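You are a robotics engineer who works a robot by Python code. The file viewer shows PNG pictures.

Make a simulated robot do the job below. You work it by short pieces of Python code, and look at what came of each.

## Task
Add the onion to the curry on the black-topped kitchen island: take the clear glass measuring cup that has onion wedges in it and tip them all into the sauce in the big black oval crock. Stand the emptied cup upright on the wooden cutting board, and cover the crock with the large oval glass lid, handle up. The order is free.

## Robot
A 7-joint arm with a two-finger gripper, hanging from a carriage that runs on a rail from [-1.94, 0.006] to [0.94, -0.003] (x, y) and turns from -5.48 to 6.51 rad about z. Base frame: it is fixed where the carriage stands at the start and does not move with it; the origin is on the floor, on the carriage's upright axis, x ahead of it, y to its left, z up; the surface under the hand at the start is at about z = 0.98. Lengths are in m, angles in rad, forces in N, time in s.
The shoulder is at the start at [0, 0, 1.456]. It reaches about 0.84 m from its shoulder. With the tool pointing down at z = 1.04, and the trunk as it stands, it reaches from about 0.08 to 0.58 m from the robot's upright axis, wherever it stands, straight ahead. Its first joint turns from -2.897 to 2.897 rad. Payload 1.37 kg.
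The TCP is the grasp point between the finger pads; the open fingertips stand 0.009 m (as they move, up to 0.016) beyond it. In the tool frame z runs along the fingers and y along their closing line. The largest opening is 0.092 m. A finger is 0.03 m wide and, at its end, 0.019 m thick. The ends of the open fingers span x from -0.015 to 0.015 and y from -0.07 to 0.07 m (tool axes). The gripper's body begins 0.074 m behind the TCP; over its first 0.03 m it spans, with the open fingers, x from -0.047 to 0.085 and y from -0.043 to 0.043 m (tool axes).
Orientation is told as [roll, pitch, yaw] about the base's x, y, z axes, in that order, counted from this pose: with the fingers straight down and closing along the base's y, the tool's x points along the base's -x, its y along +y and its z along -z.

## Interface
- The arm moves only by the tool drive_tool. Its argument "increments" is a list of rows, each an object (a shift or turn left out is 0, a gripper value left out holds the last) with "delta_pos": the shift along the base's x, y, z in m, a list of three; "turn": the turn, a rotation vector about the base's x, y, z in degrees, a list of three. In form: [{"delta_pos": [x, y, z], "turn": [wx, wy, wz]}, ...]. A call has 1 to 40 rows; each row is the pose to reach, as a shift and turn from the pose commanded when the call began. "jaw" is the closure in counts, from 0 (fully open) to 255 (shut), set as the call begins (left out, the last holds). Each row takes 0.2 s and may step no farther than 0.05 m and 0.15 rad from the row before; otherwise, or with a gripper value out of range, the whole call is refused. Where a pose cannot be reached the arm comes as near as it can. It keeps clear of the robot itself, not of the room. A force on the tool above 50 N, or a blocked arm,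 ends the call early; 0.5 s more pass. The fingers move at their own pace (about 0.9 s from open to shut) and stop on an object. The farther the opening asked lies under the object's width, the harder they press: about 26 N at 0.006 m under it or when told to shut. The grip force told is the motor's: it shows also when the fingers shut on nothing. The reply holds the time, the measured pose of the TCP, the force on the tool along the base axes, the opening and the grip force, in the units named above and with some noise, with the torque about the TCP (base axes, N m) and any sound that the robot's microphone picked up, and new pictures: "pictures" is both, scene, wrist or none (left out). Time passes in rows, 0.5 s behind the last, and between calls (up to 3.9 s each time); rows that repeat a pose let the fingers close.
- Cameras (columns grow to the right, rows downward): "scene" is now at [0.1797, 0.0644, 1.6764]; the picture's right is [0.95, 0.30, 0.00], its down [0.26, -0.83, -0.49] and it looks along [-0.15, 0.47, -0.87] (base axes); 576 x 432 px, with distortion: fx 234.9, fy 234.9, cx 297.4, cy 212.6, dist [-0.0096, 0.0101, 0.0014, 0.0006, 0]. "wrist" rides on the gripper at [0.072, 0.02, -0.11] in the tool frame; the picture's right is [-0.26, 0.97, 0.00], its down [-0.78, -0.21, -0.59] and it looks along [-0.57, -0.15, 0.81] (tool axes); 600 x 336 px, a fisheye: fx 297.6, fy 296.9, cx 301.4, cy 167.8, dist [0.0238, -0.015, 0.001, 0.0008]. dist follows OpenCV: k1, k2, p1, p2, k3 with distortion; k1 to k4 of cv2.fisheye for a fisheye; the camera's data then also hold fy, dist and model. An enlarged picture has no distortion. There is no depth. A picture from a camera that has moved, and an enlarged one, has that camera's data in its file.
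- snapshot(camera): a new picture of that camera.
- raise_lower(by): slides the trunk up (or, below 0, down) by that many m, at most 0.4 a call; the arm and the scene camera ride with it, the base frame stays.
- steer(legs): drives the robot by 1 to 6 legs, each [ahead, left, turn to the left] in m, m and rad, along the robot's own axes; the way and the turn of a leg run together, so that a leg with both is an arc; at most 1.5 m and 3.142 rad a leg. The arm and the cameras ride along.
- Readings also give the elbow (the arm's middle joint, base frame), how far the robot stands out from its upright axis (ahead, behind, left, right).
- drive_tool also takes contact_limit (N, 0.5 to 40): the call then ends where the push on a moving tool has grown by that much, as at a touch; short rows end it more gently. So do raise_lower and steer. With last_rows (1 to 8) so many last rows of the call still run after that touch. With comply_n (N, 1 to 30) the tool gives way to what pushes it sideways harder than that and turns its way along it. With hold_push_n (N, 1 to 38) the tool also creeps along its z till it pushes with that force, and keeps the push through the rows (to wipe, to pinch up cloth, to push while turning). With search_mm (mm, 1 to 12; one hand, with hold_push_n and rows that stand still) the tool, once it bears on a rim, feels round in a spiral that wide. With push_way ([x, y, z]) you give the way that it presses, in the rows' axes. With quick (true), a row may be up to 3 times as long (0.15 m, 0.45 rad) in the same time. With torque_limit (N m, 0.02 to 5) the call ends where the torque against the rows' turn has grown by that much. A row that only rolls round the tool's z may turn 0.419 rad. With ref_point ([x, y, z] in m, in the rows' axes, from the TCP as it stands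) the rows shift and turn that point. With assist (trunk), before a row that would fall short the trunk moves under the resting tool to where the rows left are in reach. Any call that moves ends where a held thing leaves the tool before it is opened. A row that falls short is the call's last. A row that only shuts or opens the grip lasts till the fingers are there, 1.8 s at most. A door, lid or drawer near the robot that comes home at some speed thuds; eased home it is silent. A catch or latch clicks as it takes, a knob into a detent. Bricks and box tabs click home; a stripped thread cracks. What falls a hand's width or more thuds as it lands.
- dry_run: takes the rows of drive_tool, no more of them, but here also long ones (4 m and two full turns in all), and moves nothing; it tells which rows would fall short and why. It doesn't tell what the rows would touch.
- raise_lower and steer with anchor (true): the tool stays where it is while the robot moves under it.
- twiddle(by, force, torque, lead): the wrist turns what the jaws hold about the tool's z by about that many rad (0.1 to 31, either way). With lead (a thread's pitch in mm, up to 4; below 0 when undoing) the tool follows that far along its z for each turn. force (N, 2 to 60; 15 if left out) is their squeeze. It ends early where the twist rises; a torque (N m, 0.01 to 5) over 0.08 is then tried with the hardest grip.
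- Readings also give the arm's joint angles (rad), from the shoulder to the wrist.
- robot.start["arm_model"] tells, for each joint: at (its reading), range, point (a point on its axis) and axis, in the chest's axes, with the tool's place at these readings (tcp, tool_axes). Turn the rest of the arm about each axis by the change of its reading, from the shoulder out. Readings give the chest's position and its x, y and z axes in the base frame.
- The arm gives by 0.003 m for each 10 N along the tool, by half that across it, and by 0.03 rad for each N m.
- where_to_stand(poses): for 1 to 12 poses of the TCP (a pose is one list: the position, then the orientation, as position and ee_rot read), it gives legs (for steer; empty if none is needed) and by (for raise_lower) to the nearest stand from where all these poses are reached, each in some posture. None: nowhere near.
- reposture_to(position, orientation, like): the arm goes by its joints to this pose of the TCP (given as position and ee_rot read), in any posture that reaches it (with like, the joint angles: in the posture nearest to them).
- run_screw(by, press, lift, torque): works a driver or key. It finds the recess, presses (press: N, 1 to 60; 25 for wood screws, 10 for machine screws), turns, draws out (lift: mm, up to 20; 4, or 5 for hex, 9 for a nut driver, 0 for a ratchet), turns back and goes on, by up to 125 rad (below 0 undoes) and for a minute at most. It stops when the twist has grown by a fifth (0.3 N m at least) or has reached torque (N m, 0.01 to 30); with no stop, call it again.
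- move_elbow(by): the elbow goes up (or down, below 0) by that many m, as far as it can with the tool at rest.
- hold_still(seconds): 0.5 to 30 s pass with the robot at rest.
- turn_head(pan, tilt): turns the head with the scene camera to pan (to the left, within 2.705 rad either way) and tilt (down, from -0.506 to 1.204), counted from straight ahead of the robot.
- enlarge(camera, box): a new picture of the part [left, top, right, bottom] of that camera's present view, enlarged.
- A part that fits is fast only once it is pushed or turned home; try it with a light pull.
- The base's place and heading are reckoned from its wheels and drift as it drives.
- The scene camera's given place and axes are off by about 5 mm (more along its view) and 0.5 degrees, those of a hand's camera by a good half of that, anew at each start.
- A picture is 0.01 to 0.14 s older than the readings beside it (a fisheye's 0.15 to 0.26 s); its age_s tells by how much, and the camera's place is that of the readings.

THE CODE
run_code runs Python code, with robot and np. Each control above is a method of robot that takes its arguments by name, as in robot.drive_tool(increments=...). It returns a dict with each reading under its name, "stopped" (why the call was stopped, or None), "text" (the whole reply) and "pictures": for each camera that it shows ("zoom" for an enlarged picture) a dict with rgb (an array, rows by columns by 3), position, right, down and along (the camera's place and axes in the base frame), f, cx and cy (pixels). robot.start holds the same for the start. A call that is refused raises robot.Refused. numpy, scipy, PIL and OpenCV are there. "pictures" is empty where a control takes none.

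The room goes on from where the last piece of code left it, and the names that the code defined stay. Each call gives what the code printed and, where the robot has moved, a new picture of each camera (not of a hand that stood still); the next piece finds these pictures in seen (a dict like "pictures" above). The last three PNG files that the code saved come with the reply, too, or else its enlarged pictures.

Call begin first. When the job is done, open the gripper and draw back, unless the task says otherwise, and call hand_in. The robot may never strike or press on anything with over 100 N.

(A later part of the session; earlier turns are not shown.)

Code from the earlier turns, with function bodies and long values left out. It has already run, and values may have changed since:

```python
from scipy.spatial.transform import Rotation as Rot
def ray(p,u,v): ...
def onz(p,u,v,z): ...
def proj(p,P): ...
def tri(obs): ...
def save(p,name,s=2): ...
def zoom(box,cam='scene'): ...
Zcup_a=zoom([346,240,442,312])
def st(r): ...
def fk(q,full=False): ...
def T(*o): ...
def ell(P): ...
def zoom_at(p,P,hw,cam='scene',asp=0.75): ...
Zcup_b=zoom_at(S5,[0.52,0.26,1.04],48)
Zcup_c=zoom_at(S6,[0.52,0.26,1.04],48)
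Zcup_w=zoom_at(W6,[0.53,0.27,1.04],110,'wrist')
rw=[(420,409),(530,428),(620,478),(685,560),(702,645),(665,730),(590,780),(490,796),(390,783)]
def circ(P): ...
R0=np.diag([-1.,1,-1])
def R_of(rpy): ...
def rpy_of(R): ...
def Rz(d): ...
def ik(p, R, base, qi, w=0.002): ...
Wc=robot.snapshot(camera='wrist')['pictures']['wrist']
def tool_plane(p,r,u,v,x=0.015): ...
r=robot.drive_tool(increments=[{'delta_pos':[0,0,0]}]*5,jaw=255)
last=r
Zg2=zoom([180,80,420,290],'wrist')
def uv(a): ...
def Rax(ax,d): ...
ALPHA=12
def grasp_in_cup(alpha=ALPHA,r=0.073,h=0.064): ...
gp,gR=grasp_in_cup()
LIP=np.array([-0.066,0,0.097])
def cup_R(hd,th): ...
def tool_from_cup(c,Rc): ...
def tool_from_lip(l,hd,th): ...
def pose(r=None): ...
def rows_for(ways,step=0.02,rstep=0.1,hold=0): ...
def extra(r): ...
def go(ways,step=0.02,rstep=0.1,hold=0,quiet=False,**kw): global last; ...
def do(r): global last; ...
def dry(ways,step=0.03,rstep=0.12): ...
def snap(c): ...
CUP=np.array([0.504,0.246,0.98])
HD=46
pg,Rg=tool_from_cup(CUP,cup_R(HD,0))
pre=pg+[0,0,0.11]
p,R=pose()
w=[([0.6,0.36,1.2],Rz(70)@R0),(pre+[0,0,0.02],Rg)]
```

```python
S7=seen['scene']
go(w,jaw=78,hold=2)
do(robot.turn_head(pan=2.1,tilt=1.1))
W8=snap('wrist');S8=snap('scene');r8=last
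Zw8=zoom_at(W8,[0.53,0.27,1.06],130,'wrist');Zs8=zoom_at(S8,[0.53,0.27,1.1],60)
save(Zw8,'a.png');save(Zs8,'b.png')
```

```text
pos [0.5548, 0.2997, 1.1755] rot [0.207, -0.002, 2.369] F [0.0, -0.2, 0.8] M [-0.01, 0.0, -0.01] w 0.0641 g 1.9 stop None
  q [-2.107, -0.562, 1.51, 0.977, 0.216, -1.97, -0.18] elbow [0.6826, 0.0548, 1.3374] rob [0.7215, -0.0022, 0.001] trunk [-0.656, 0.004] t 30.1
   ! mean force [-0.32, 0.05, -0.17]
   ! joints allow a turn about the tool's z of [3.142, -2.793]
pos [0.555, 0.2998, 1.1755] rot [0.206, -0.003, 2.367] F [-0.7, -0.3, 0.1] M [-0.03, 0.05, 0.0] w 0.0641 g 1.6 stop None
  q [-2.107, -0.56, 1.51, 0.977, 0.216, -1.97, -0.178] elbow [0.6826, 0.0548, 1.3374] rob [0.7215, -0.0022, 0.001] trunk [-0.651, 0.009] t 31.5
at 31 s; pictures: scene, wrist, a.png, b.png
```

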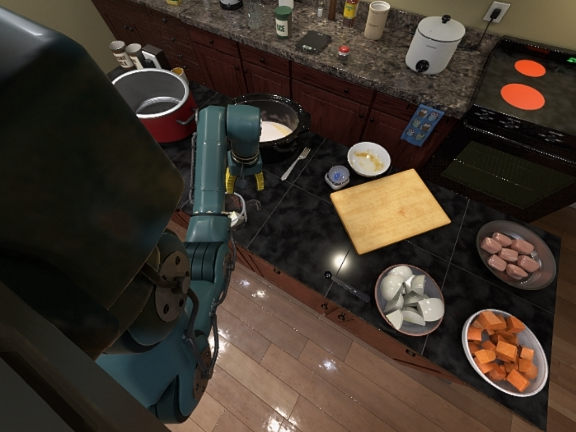

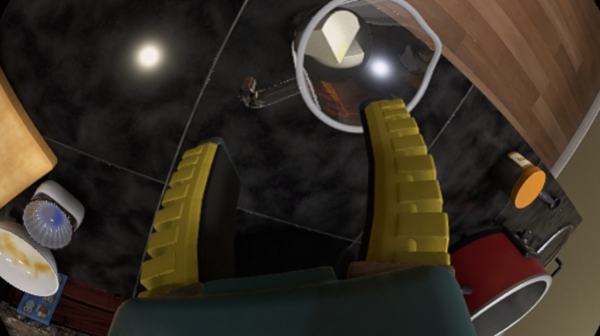

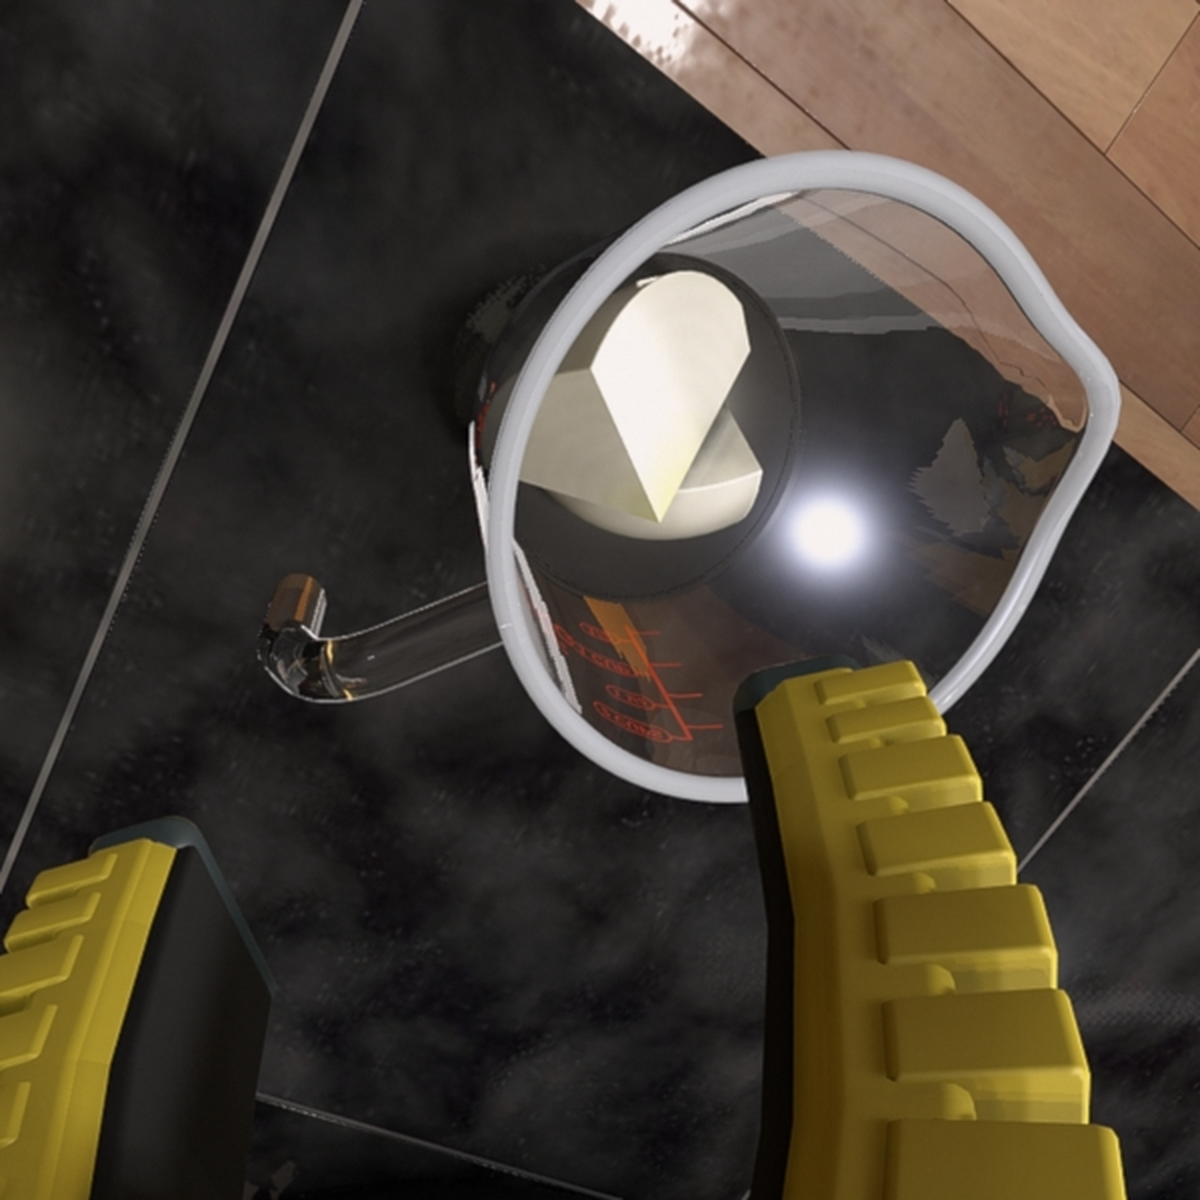

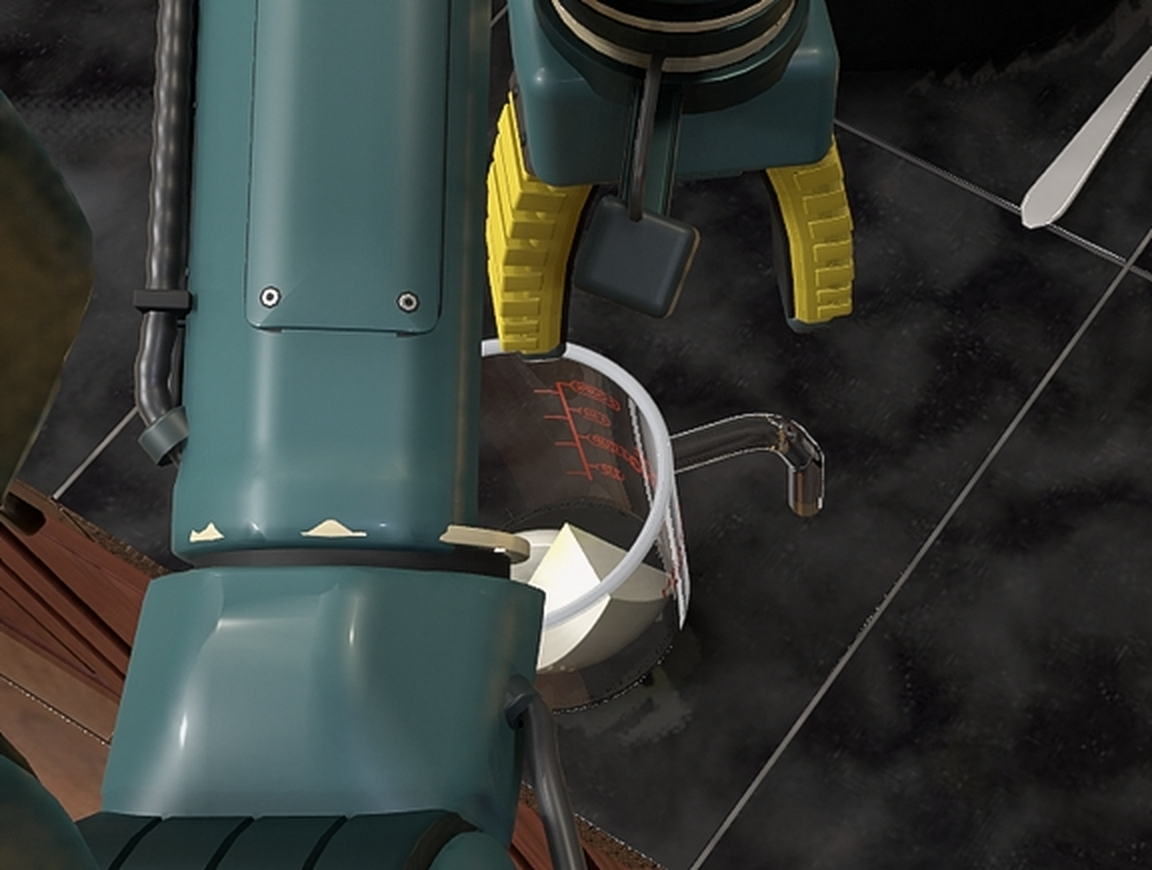

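```python
def onplane(p,u,v,P0,n):
    o,d=ray(p,u,v); return o+d*((np.array(P0)-o)@n)/(d@n)
rw8=[(850,168),(740,185),(640,248),(560,335),(510,450),(503,580),(545,690),(620,760),(720,789),(950,198)]
rs8=[(490,348),(570,352),(630,392),(660,460),(655,520),(620,577),(560,615)]
for z in (1.07,1.075,1.08):
    print(z,circ([onz(Zw8,u/2,v/2,z) for u,v in rw8]),circ([onz(Zs8,u/2,v/2,z) for u,v in rs8]),circ([onz(Zcup_w,u/2,v/2,z) for u,v in rw]))
print('spout',onz(Zw8,1102/2,400/2,1.075))
print('apex',T((Zw8,659,521),(Zcup_w,548,497)),T((Zs8,567,523),(Zcup_a,501,479),(Zcup_b,519,446),(Zcup_c,549,450)))
print('corner3',T((Zw8,591,369),(Zcup_w,521,657)))
print('end',T((Zw8,298,590),(Zcup_w,821,600)),T((Zs8,805,505),(Zcup_c,812,268)),T((Zs8,805,505),(Zw8,298,590)))
n=uv(HD+90)
for nm,p,pts,c in (('scene',Zs8,[(676,436),(760,415),(795,422),(824,460),(823,505),(789,505),(785,462),(750,448),(676,473)],[0.505,0.247,0.98]),):
    for u,v in pts:
        X=onplane(p,u/2,v/2,c,n)-c; print(nm,(u,v),round(X@uv(HD),4),round(X[2],4))
pp,RR=pose(r8)
print('tips scene',[RR.T@(onplane(Zs8,u/2,v/2,pp+RR[:,0]*0.015,RR[:,0])-pp) for u,v in [(563,357),(790,327)]])
print('tips wrist',[tool_plane(Zw8,r8,u/2,v/2) for u,v in [(190,830),(738,695),(770,900),(765,1150),(140,1050)]])
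```

```text
1.07 [0.4965 0.2482 0.0576 0.0002] [0.4998 0.2525 0.0568 0.0006] [0.505  0.2386 0.0571 0.0004]
1.075 [0.4991 0.2483 0.0563 0.0002] [0.5027 0.251  0.0563 0.0006] [0.5016 0.2409 0.0561 0.0003]
1.08 [0.5017 0.2484 0.0549 0.0002] [0.5055 0.2495 0.0559 0.0006] [0.4982 0.2433 0.055  0.0003]
spout [0.4562 0.2005 1.075 ]
apex (array([0.502 , 0.2593, 1.0292]), [0.0029, 0.0029]) (array([0.5077, 0.2629, 1.0272]), [0.0029, 0.0019, 0.0008, 0.0007])
corner3 (array([0.5376, 0.2411, 1.0452]), [0.0031, 0.0031])
end (array([0.5651, 0.3147, 1.0117]), [0.0027, 0.0027]) (array([0.5718, 0.3187, 1.0146]), [0.0014, 0.0014]) (array([0.5659, 0.3216, 1.0034]), [0.0027, 0.0027])
scene (676, 436) 0.0647 0.1074
scene (760, 415) 0.0937 0.108
scene (795, 422) 0.1043 0.0983
scene (824, 460) 0.1103 0.0684
scene (823, 505) 0.1054 0.0365
scene (789, 505) 0.0936 0.0425
scene (785, 462) 0.0969 0.0734
scene (750, 448) 0.0869 0.0884
scene (676, 473) 0.06 0.0836
tips scene [array([0.015 , 0.0266, 0.0117]), array([ 0.015 , -0.0422,  0.009 ])]
tips wrist [array([ 0.015 , -0.0363,  0.007 ]), array([0.015 , 0.0292, 0.0074]), array([ 0.015 ,  0.0254, -0.0316]), array([ 0.015 ,  0.02  , -0.0585]), array([ 0.015 , -0.0312, -0.0337])]
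at 31 s; pictures: none, as the robot has not moved
```

```python
CUP=np.array([0.499,0.245,0.98]);HD=46.5
gp,gR=grasp_in_cup(12,0.075,0.067)
pg,Rg=tool_from_cup(CUP,cup_R(HD,0)); print(pg)
go([(pg+[0,0,0.062]+0.003*uv(HD),Rg)],step=0.015,jaw=42,hold=2)
W9=snap('wrist');S9=snap('scene');r9=last
Zw9=zoom([150,10,450,235],'wrist');Zs9=zoom_at(S9,[0.54,0.28,1.08],48)
save(Zw9,'a.png');save(Zs9,'b.png')
```

```text
[0.5506 0.2994 1.047 ]
pos [0.5525, 0.2989, 1.1071] rot [0.209, 0.003, 2.389] F [0.2, 0.2, 0.0] M [0.01, 0.0, 0.02] w 0.0767 g 1.4 stop None
  q [-2.112, -0.527, 1.374, 0.911, 0.206, -1.81, -0.229] elbow [0.6874, 0.0512, 1.3195] rob [0.7215, -0.0022, 0.001] trunk [-0.651, 0.009] t 32.9
   ! mean force [0.0, -0.18, -0.24]
   ! joints allow a turn about the tool's z of [3.142, -2.793]
at 33 s; pictures: scene, wrist, a.png, b.png
```

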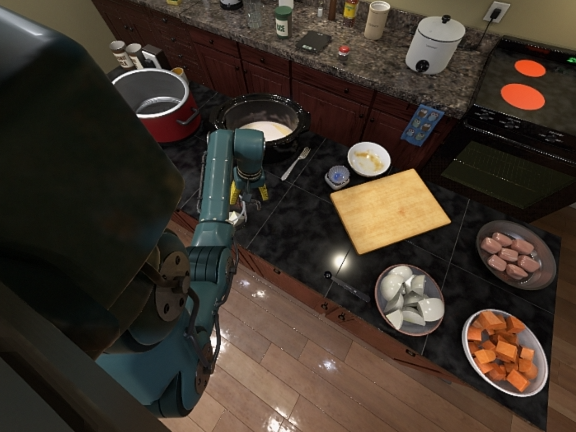

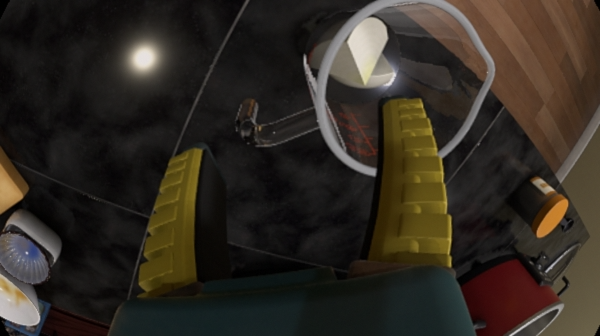

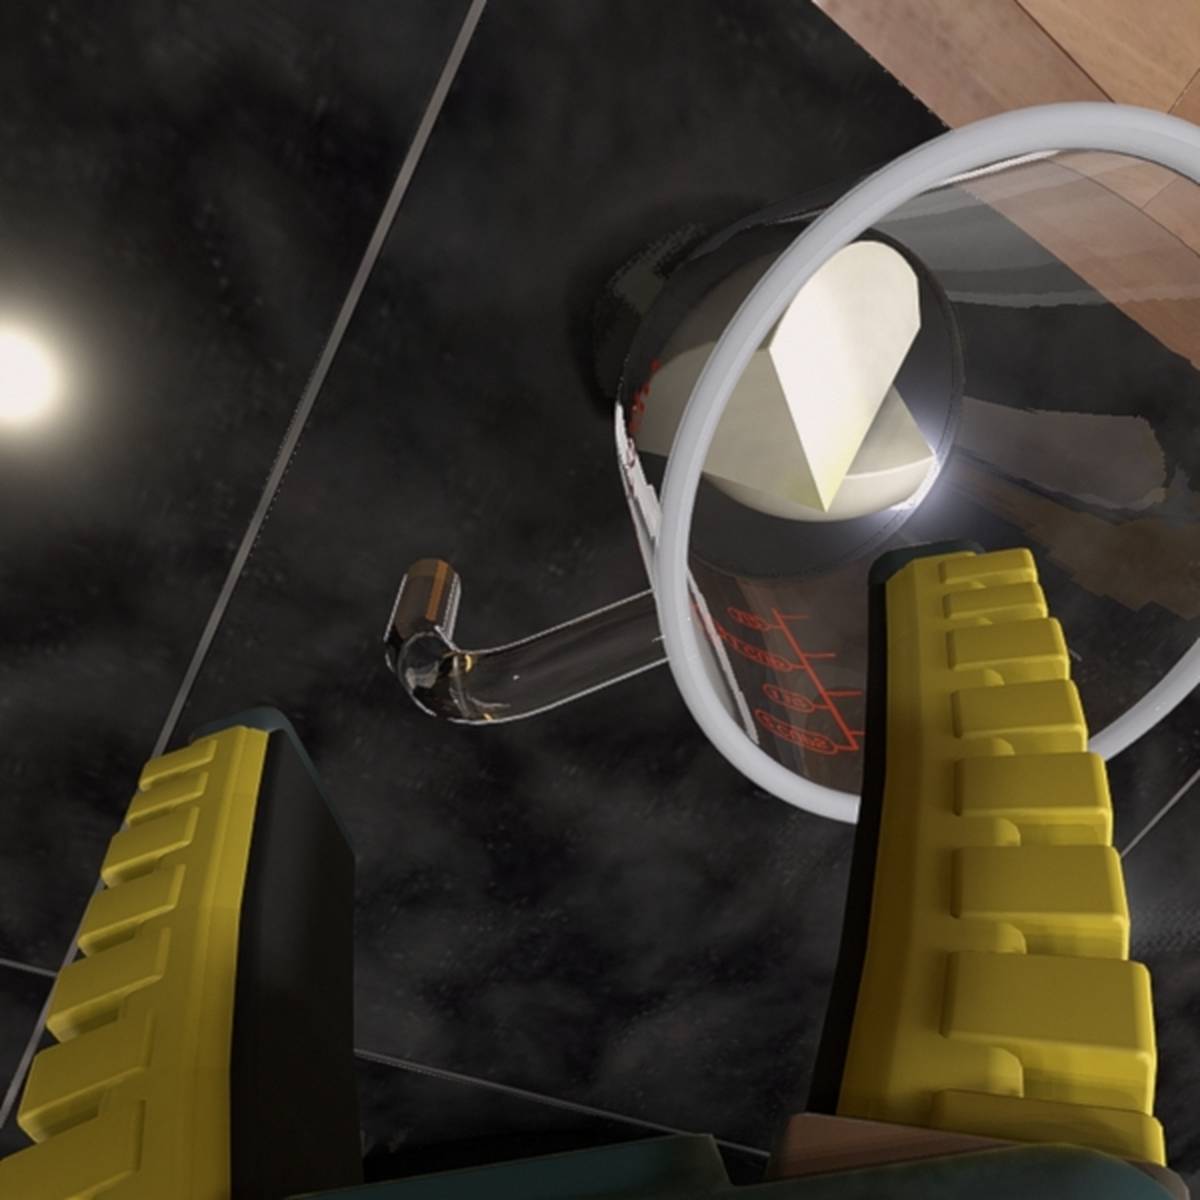

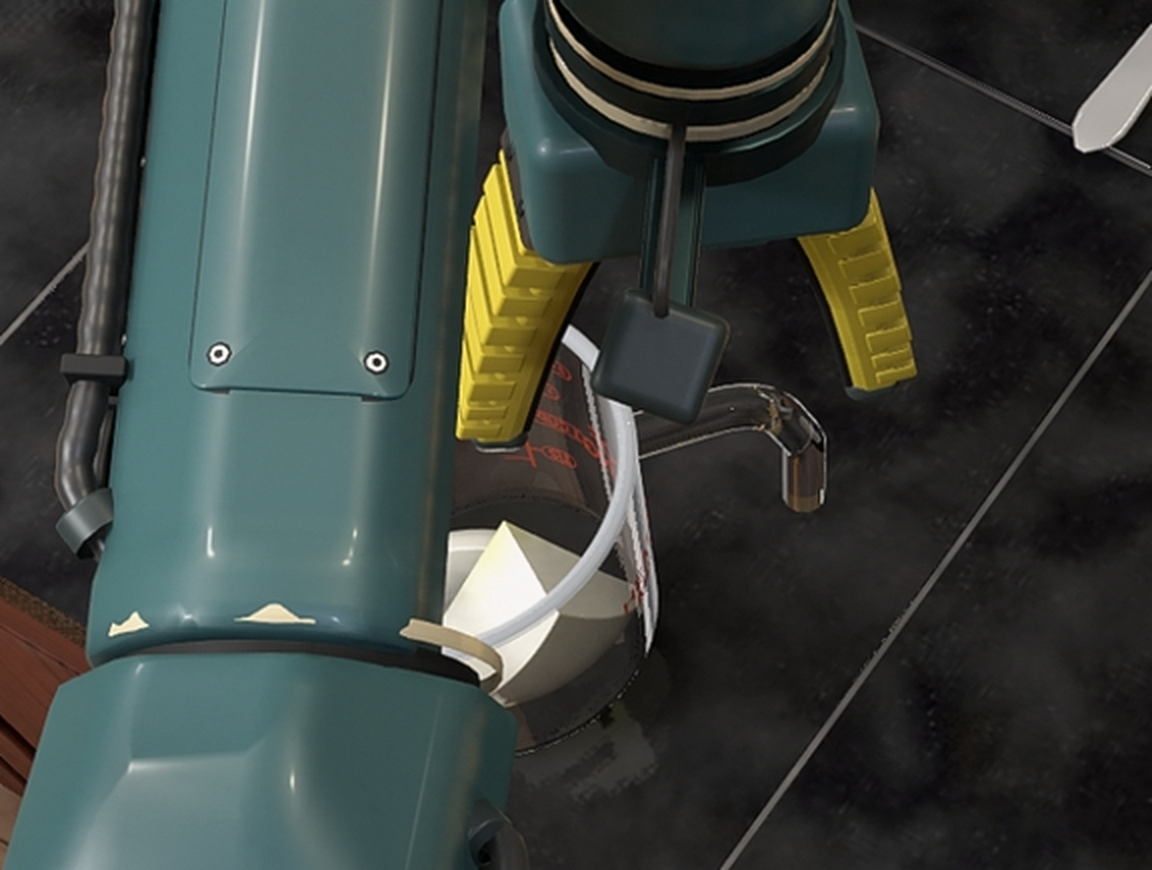

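```python
rw9=[(1100,126),(980,150),(860,208),(760,305),(700,420),(674,560),(690,680),(750,765),(830,803),(1150,705)]
for z in (1.072,1.076,1.08):
    print(z,circ([onz(Zw9,u/2,v/2,z) for u,v in rw9]))
def rel(X,c=CUP): X=X-c; return np.array([X@uv(HD),X@uv(HD+90),X[2]])
for nm,a,b in (('apex',(659,521),(826,511)),('c3',(591,369),(770,347)),('end',(298,590),(430,578)),('spark',(371,658),(572,677)),('bend',(305,665),(440,675))):
    X,e=T((Zw8,*a),(Zw9,*b));print(nm,X,rel(X),e)
for z in (1.064,1.068):
    print([rel(onz(Zw9,u/2,v/2,z)) for u,v in [(655,627),(560,660),(480,688)]])
print('end',[rel(onz(Zw9,430/2,578/2,z)) for z in (1.005,1.012)], 'knee',[rel(onz(Zw9,415/2,645/2,z)) for z in (1.04,1.05)])
print('spout',rel(onz(W9,492,70,1.076)))
print('tcp',rel(pose()[0]))
```

```text
1.072 [0.4959 0.2471 0.0575 0.0004]
1.076 [0.4989 0.2473 0.056  0.0004]
1.08 [0.5018 0.2474 0.0545 0.0004]
apex [0.5067 0.2608 1.0378] [0.0168 0.0053 0.0578] [0.0008, 0.0008]
c3 [0.5426 0.2435 1.0572] [ 0.0289 -0.0327  0.0772] [0.001, 0.001]
end [0.5648 0.318  1.0068] [0.0983 0.0025 0.0268] [0.0007, 0.0007]
spark [0.5654 0.2944 1.1102] [ 0.0815 -0.0141  0.1302] [0.0046, 0.0046]
bend [0.5637 0.3214 1.0501] [0.1    0.0056 0.0701] [0.0009, 0.0009]
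[array([0.0591, 0.004 , 0.084 ]), array([0.0769, 0.0041, 0.084 ]), array([0.092 , 0.0043, 0.084 ])]
[array([0.0596, 0.002 , 0.088 ]), array([0.077 , 0.0021, 0.088 ]), array([0.0917, 0.0023, 0.088 ])]
end [array([0.0978, 0.0033, 0.025 ]), array([0.0972, 0.0008, 0.032 ])] knee [array([0.1025, 0.0027, 0.06  ]), array([ 0.1013, -0.0015,  0.07  ])]
spout [-0.065   0.0013  0.096 ]
tcp [ 0.0759 -0.0017  0.1271]
at 33 s; pictures: none, as the robot has not moved
```

```python
CUP=CUP+0.002*uv(HD+90)
pg,Rg=tool_from_cup(CUP,cup_R(HD,0))
go([(pg+[0,0,0.03]+0.003*uv(HD),Rg),(pg+0.001*uv(HD),Rg)],step=0.008,contact_limit=3,hold=2)
W10=snap('wrist');S10=snap('scene');r10=last
Zw10=zoom([150,10,450,235],'wrist');Zs10=zoom_at(S10,[0.54,0.28,1.08],48)
save(Zw10,'a.png');save(Zs10,'b.png')
```

```text
pos [0.5506, 0.3036, 1.0477] rot [0.211, 0.003, 2.378] F [-0.1, -0.1, -0.7] M [0.0, -0.01, -0.02] w 0.0767 g 1.3 stop None
  q [-2.112, -0.438, 1.222, 0.812, 0.201, -1.653, -0.253] elbow [0.6858, 0.0569, 1.3058] rob [0.7215, -0.0022, 0.001] trunk [-0.651, 0.009] t 35.9
   ! mean force [0.22, -0.36, -0.14]
   ! joints allow a turn about the tool's z of [3.142, -2.618]
at 36 s; pictures: scene, wrist, a.png, b.png
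```

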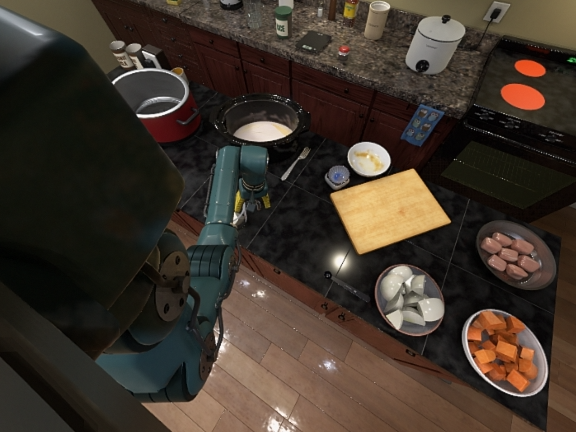

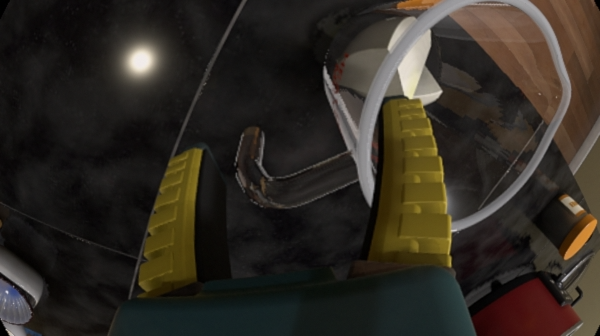

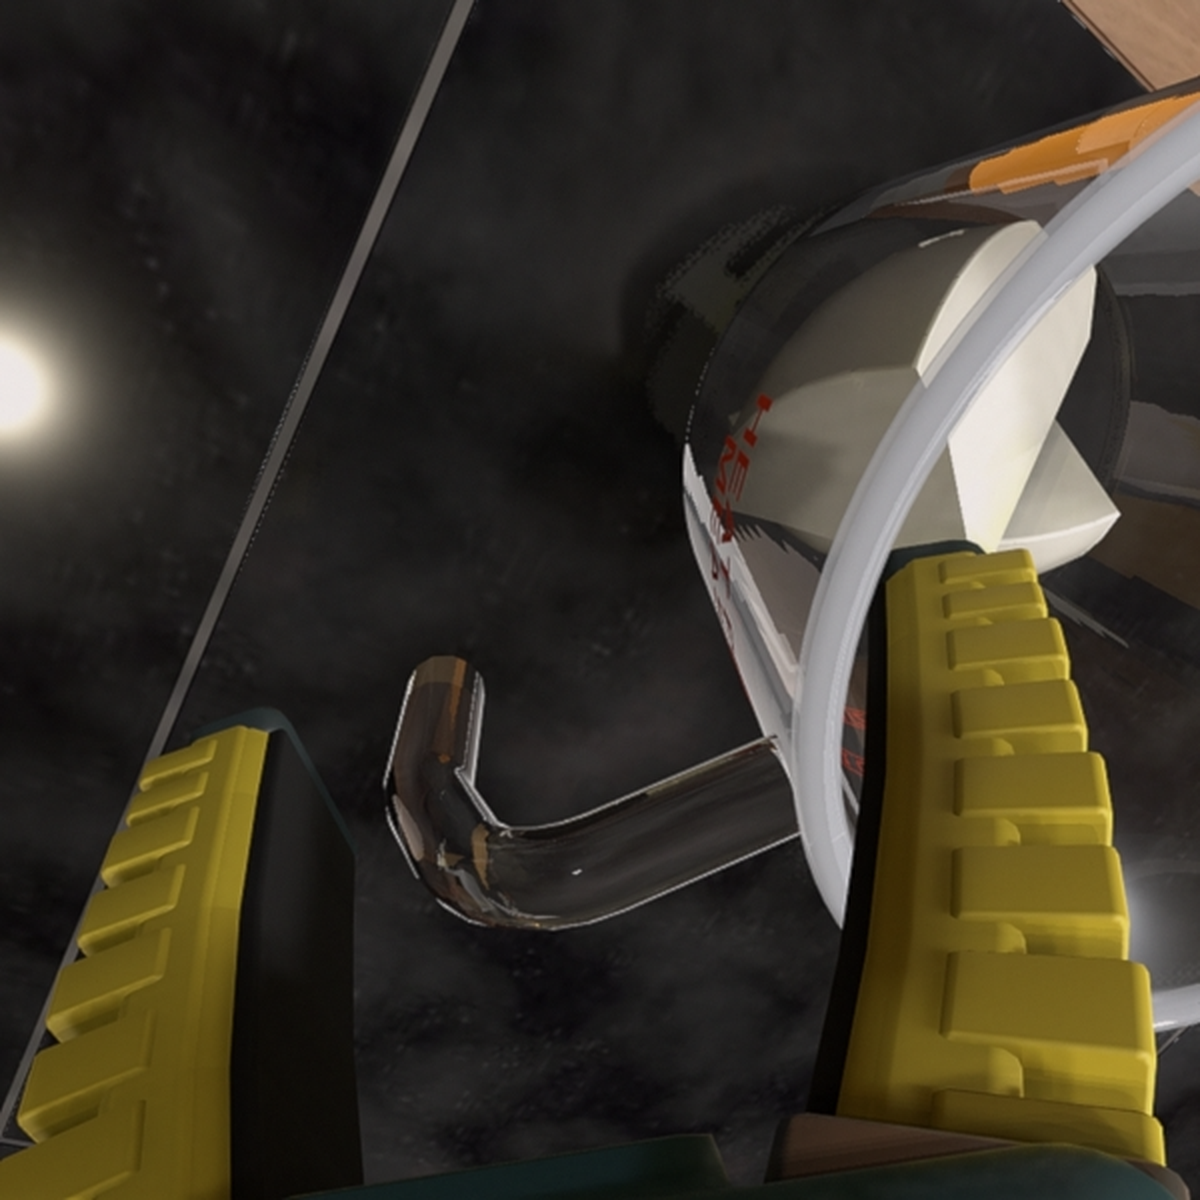

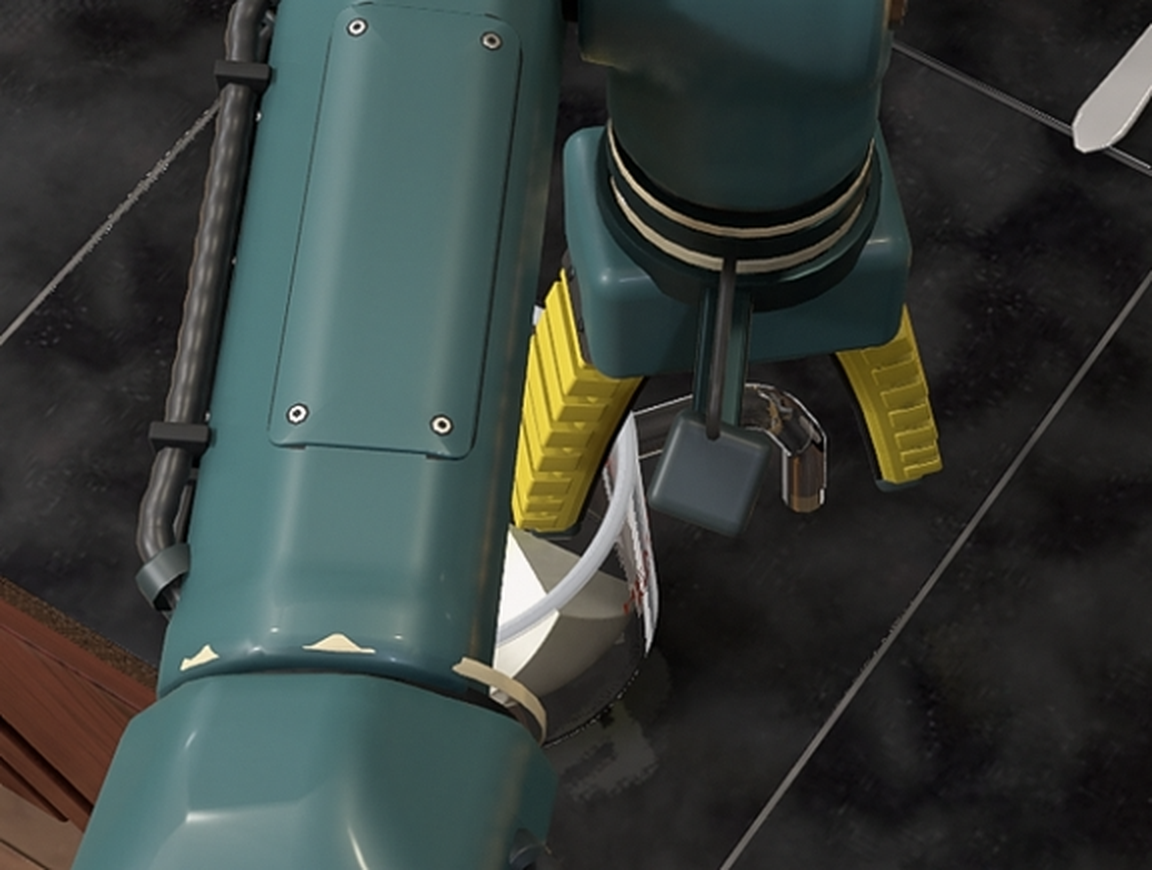

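```python
go([(pg-0.003*uv(HD),Rg)],step=0.008,hold=1)
def jaw(j,n=3):
    return do(robot.drive_tool(increments=[{'delta_pos':[0,0,0]}]*n,jaw=j))
for j in (80,100,120,150):
    jaw(j)
Zw11=zoom([150,10,450,235],'wrist');Zs11=zoom_at(S10,[0.54,0.28,1.08],48)
save(Zw11,'a.png');save(Zs11,'b.png')
```

```text
pos [0.5465, 0.2986, 1.0455] rot [0.206, -0.003, 2.385] F [0.1, -0.7, 0.4] M [0.02, 0.01, 0.02] w 0.0767 g 1.1 stop None
  q [-2.129, -0.461, 1.229, 0.827, 0.201, -1.642, -0.244] elbow [0.6863, 0.0531, 1.303] rob [0.7215, -0.0022, 0.001] trunk [-0.651, 0.009] t 36.8
   ! joints allow a turn about the tool's z of [3.142, -2.793]
pos [0.5464, 0.2987, 1.0455] rot [0.206, -0.003, 2.385] F [0.1, 0.6, 0.8] M [0.01, 0.01, -0.04] w 0.0638 g 1.3 stop None
  q [-2.129, -0.461, 1.229, 0.827, 0.201, -1.642, -0.244] elbow [0.6863, 0.0531, 1.303] rob [0.7215, -0.0022, 0.001] trunk [-0.651, 0.009] t 37.7
   ! mean force [-0.08, 0.37, -0.13]
   ! joints allow a turn about the tool's z of [3.142, -2.793]
pos [0.5469, 0.299, 1.045] rot [0.203, -0.006, 2.387] F [1.8, 1.3, -0.9] M [0.2, -0.21, 0.05] w 0.0575 g 6.4 stop None
  q [-2.131, -0.463, 1.227, 0.829, 0.197, -1.639, -0.244] elbow [0.6846, 0.0539, 1.3018] rob [0.7215, -0.0022, 0.001] trunk [-0.651, 0.009] t 38.7
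   ! mean force [1.12, 0.79, -0.04]
   ! joints allow a turn about the tool's z of [3.142, -2.793]
pos [0.5464, 0.2997, 1.0449] rot [0.205, 0.002, 2.387] F [-0.2, 0.0, -0.8] M [0.14, -0.21, 0.01] w 0.0563 g 21.0 stop None
  q [-2.129, -0.452, 1.223, 0.82, 0.199, -1.646, -0.246] elbow [0.6838, 0.0547, 1.3044] rob [0.7215, -0.0022, 0.001] trunk [-0.651, 0.009] t 39.7
   ! mean force [0.91, -0.03, -0.03]
   ! joints allow a turn about the tool's z of [3.142, -2.793]
pos [0.5464, 0.2997, 1.0449] rot [0.205, 0.002, 2.387] F [0.8, 0.2, -0.4] M [0.18, -0.16, 0.01] w 0.0563 g 20.6 stop None
  q [-2.129, -0.452, 1.223, 0.82, 0.199, -1.646, -0.246] elbow [0.6838, 0.0547, 1.3044] rob [0.7215, -0.0022, 0.001] trunk [-0.651, 0.009] t 40.5
   ! mean force [0.13, -0.01, -0.05]
   ! joints allow a turn about the tool's z of [3.142, -2.793]
at 41 s; pictures: scene, wrist, a.png, b.png
```

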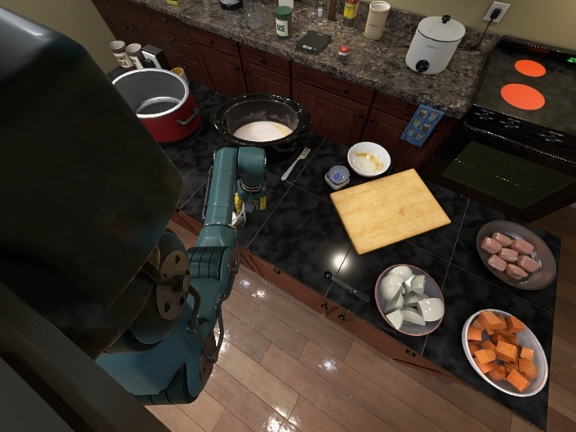

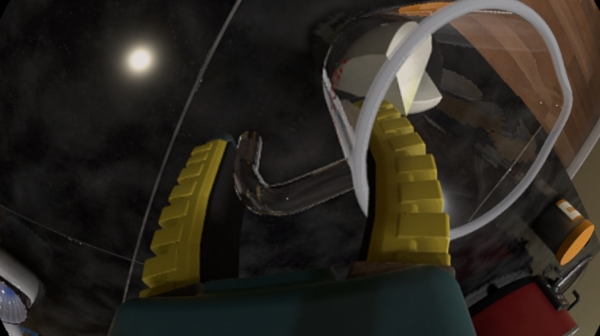

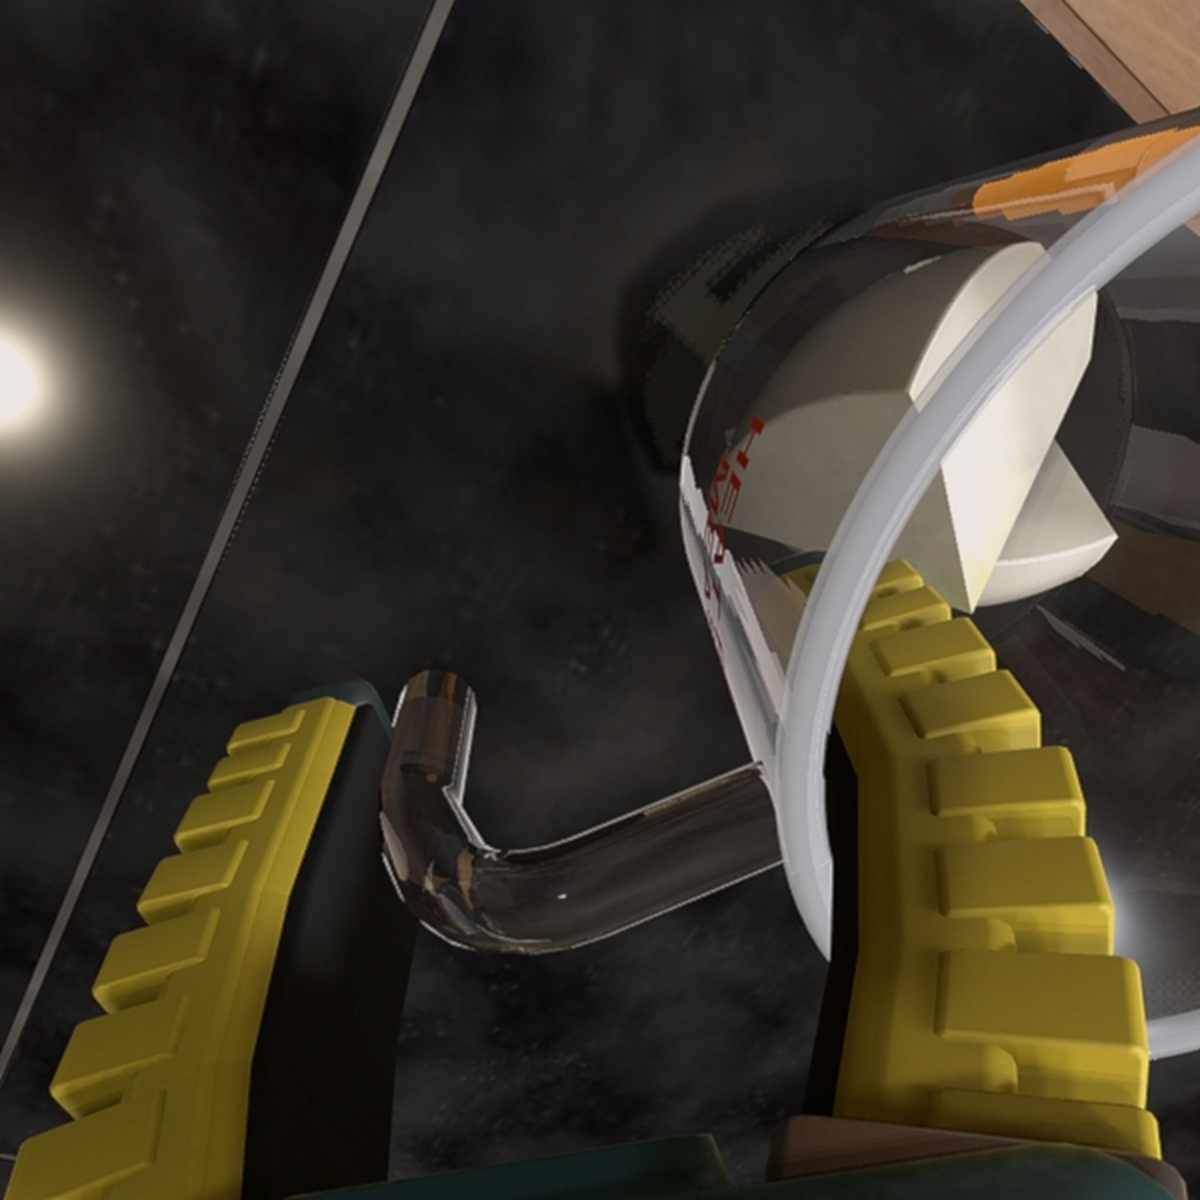

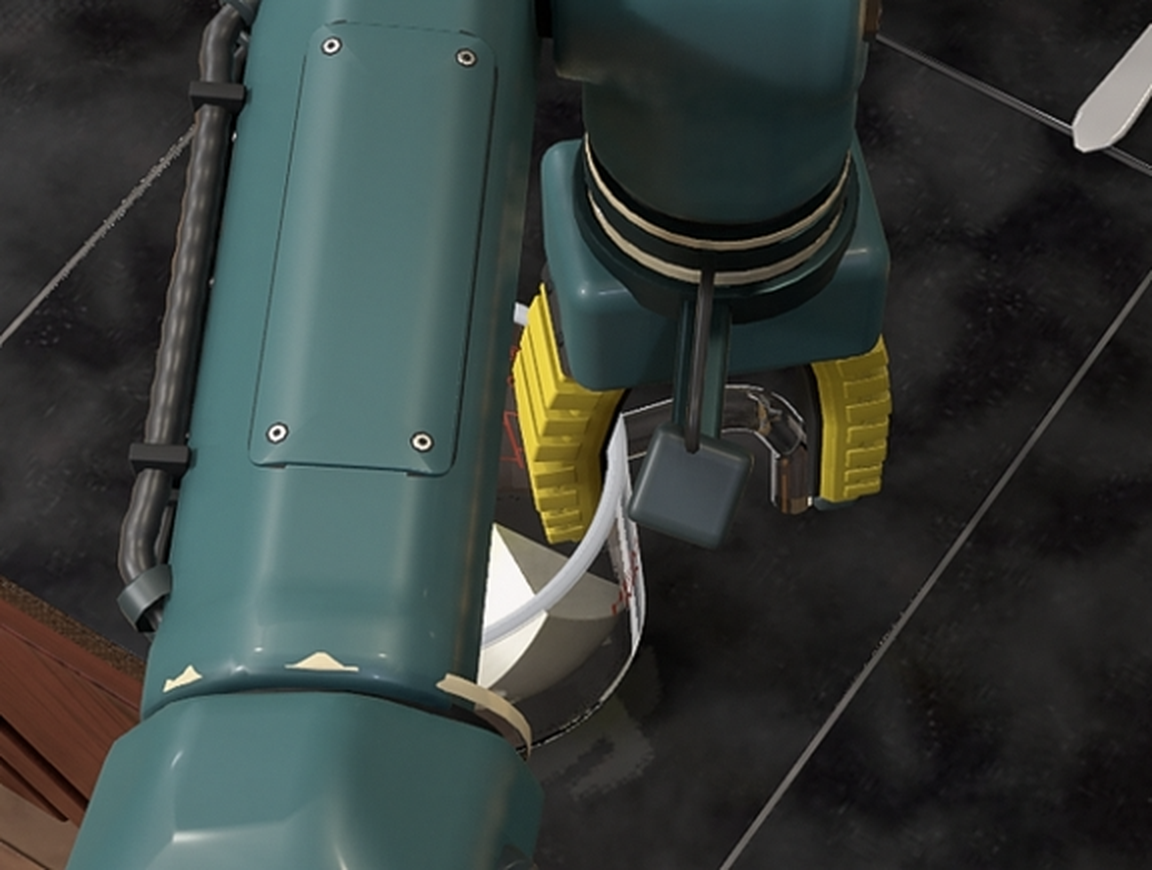

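```python
jaw(255)
Wg0=snap('wrist');rg0=last
p,R=pose()
go([(p+[0,0,0.02],R)],step=0.004,hold=4)
Wg1=snap('wrist');rg1=last
def blend(a,b,name,s=2):
    im=((a['rgb'].astype(float)+b['rgb'].astype(float))/2); save({'rgb':im},name,s)
blend(Wg0,Wg1,'a.png')
Zs12=zoom_at(S10,[0.54,0.28,1.08],48);save(Zs12,'b.png')
```

```text
pos [0.5464, 0.2997, 1.0449] rot [0.205, 0.002, 2.387] F [0.6, 0.0, 0.2] M [0.18, -0.21, -0.01] w 0.0563 g 20.7 stop None
  q [-2.129, -0.452, 1.223, 0.82, 0.199, -1.646, -0.246] elbow [0.6838, 0.0547, 1.3044] rob [0.7215, -0.0022, 0.001] trunk [-0.651, 0.009] t 41.3
   ! mean force [0.23, -0.56, 0.07]
   ! joints allow a turn about the tool's z of [3.142, -2.793]
pos [0.5469, 0.297, 1.0651] rot [0.21, 0.0, 2.39] F [0.7, -0.9, -6.3] M [0.33, -0.29, 0.01] w 0.0563 g 20.7 stop None
  q [-2.131, -0.483, 1.272, 0.86, 0.206, -1.7, -0.232] elbow [0.6844, 0.0511, 1.3077] rob [0.7215, -0.0022, 0.001] trunk [-0.651, 0.009] t 43.2
   ! mean force [0.05, 0.03, -5.94]
   ! joints allow a turn about the tool's z of [3.142, -2.793]
at 43 s; pictures: scene, wrist, a.png, b.png
```

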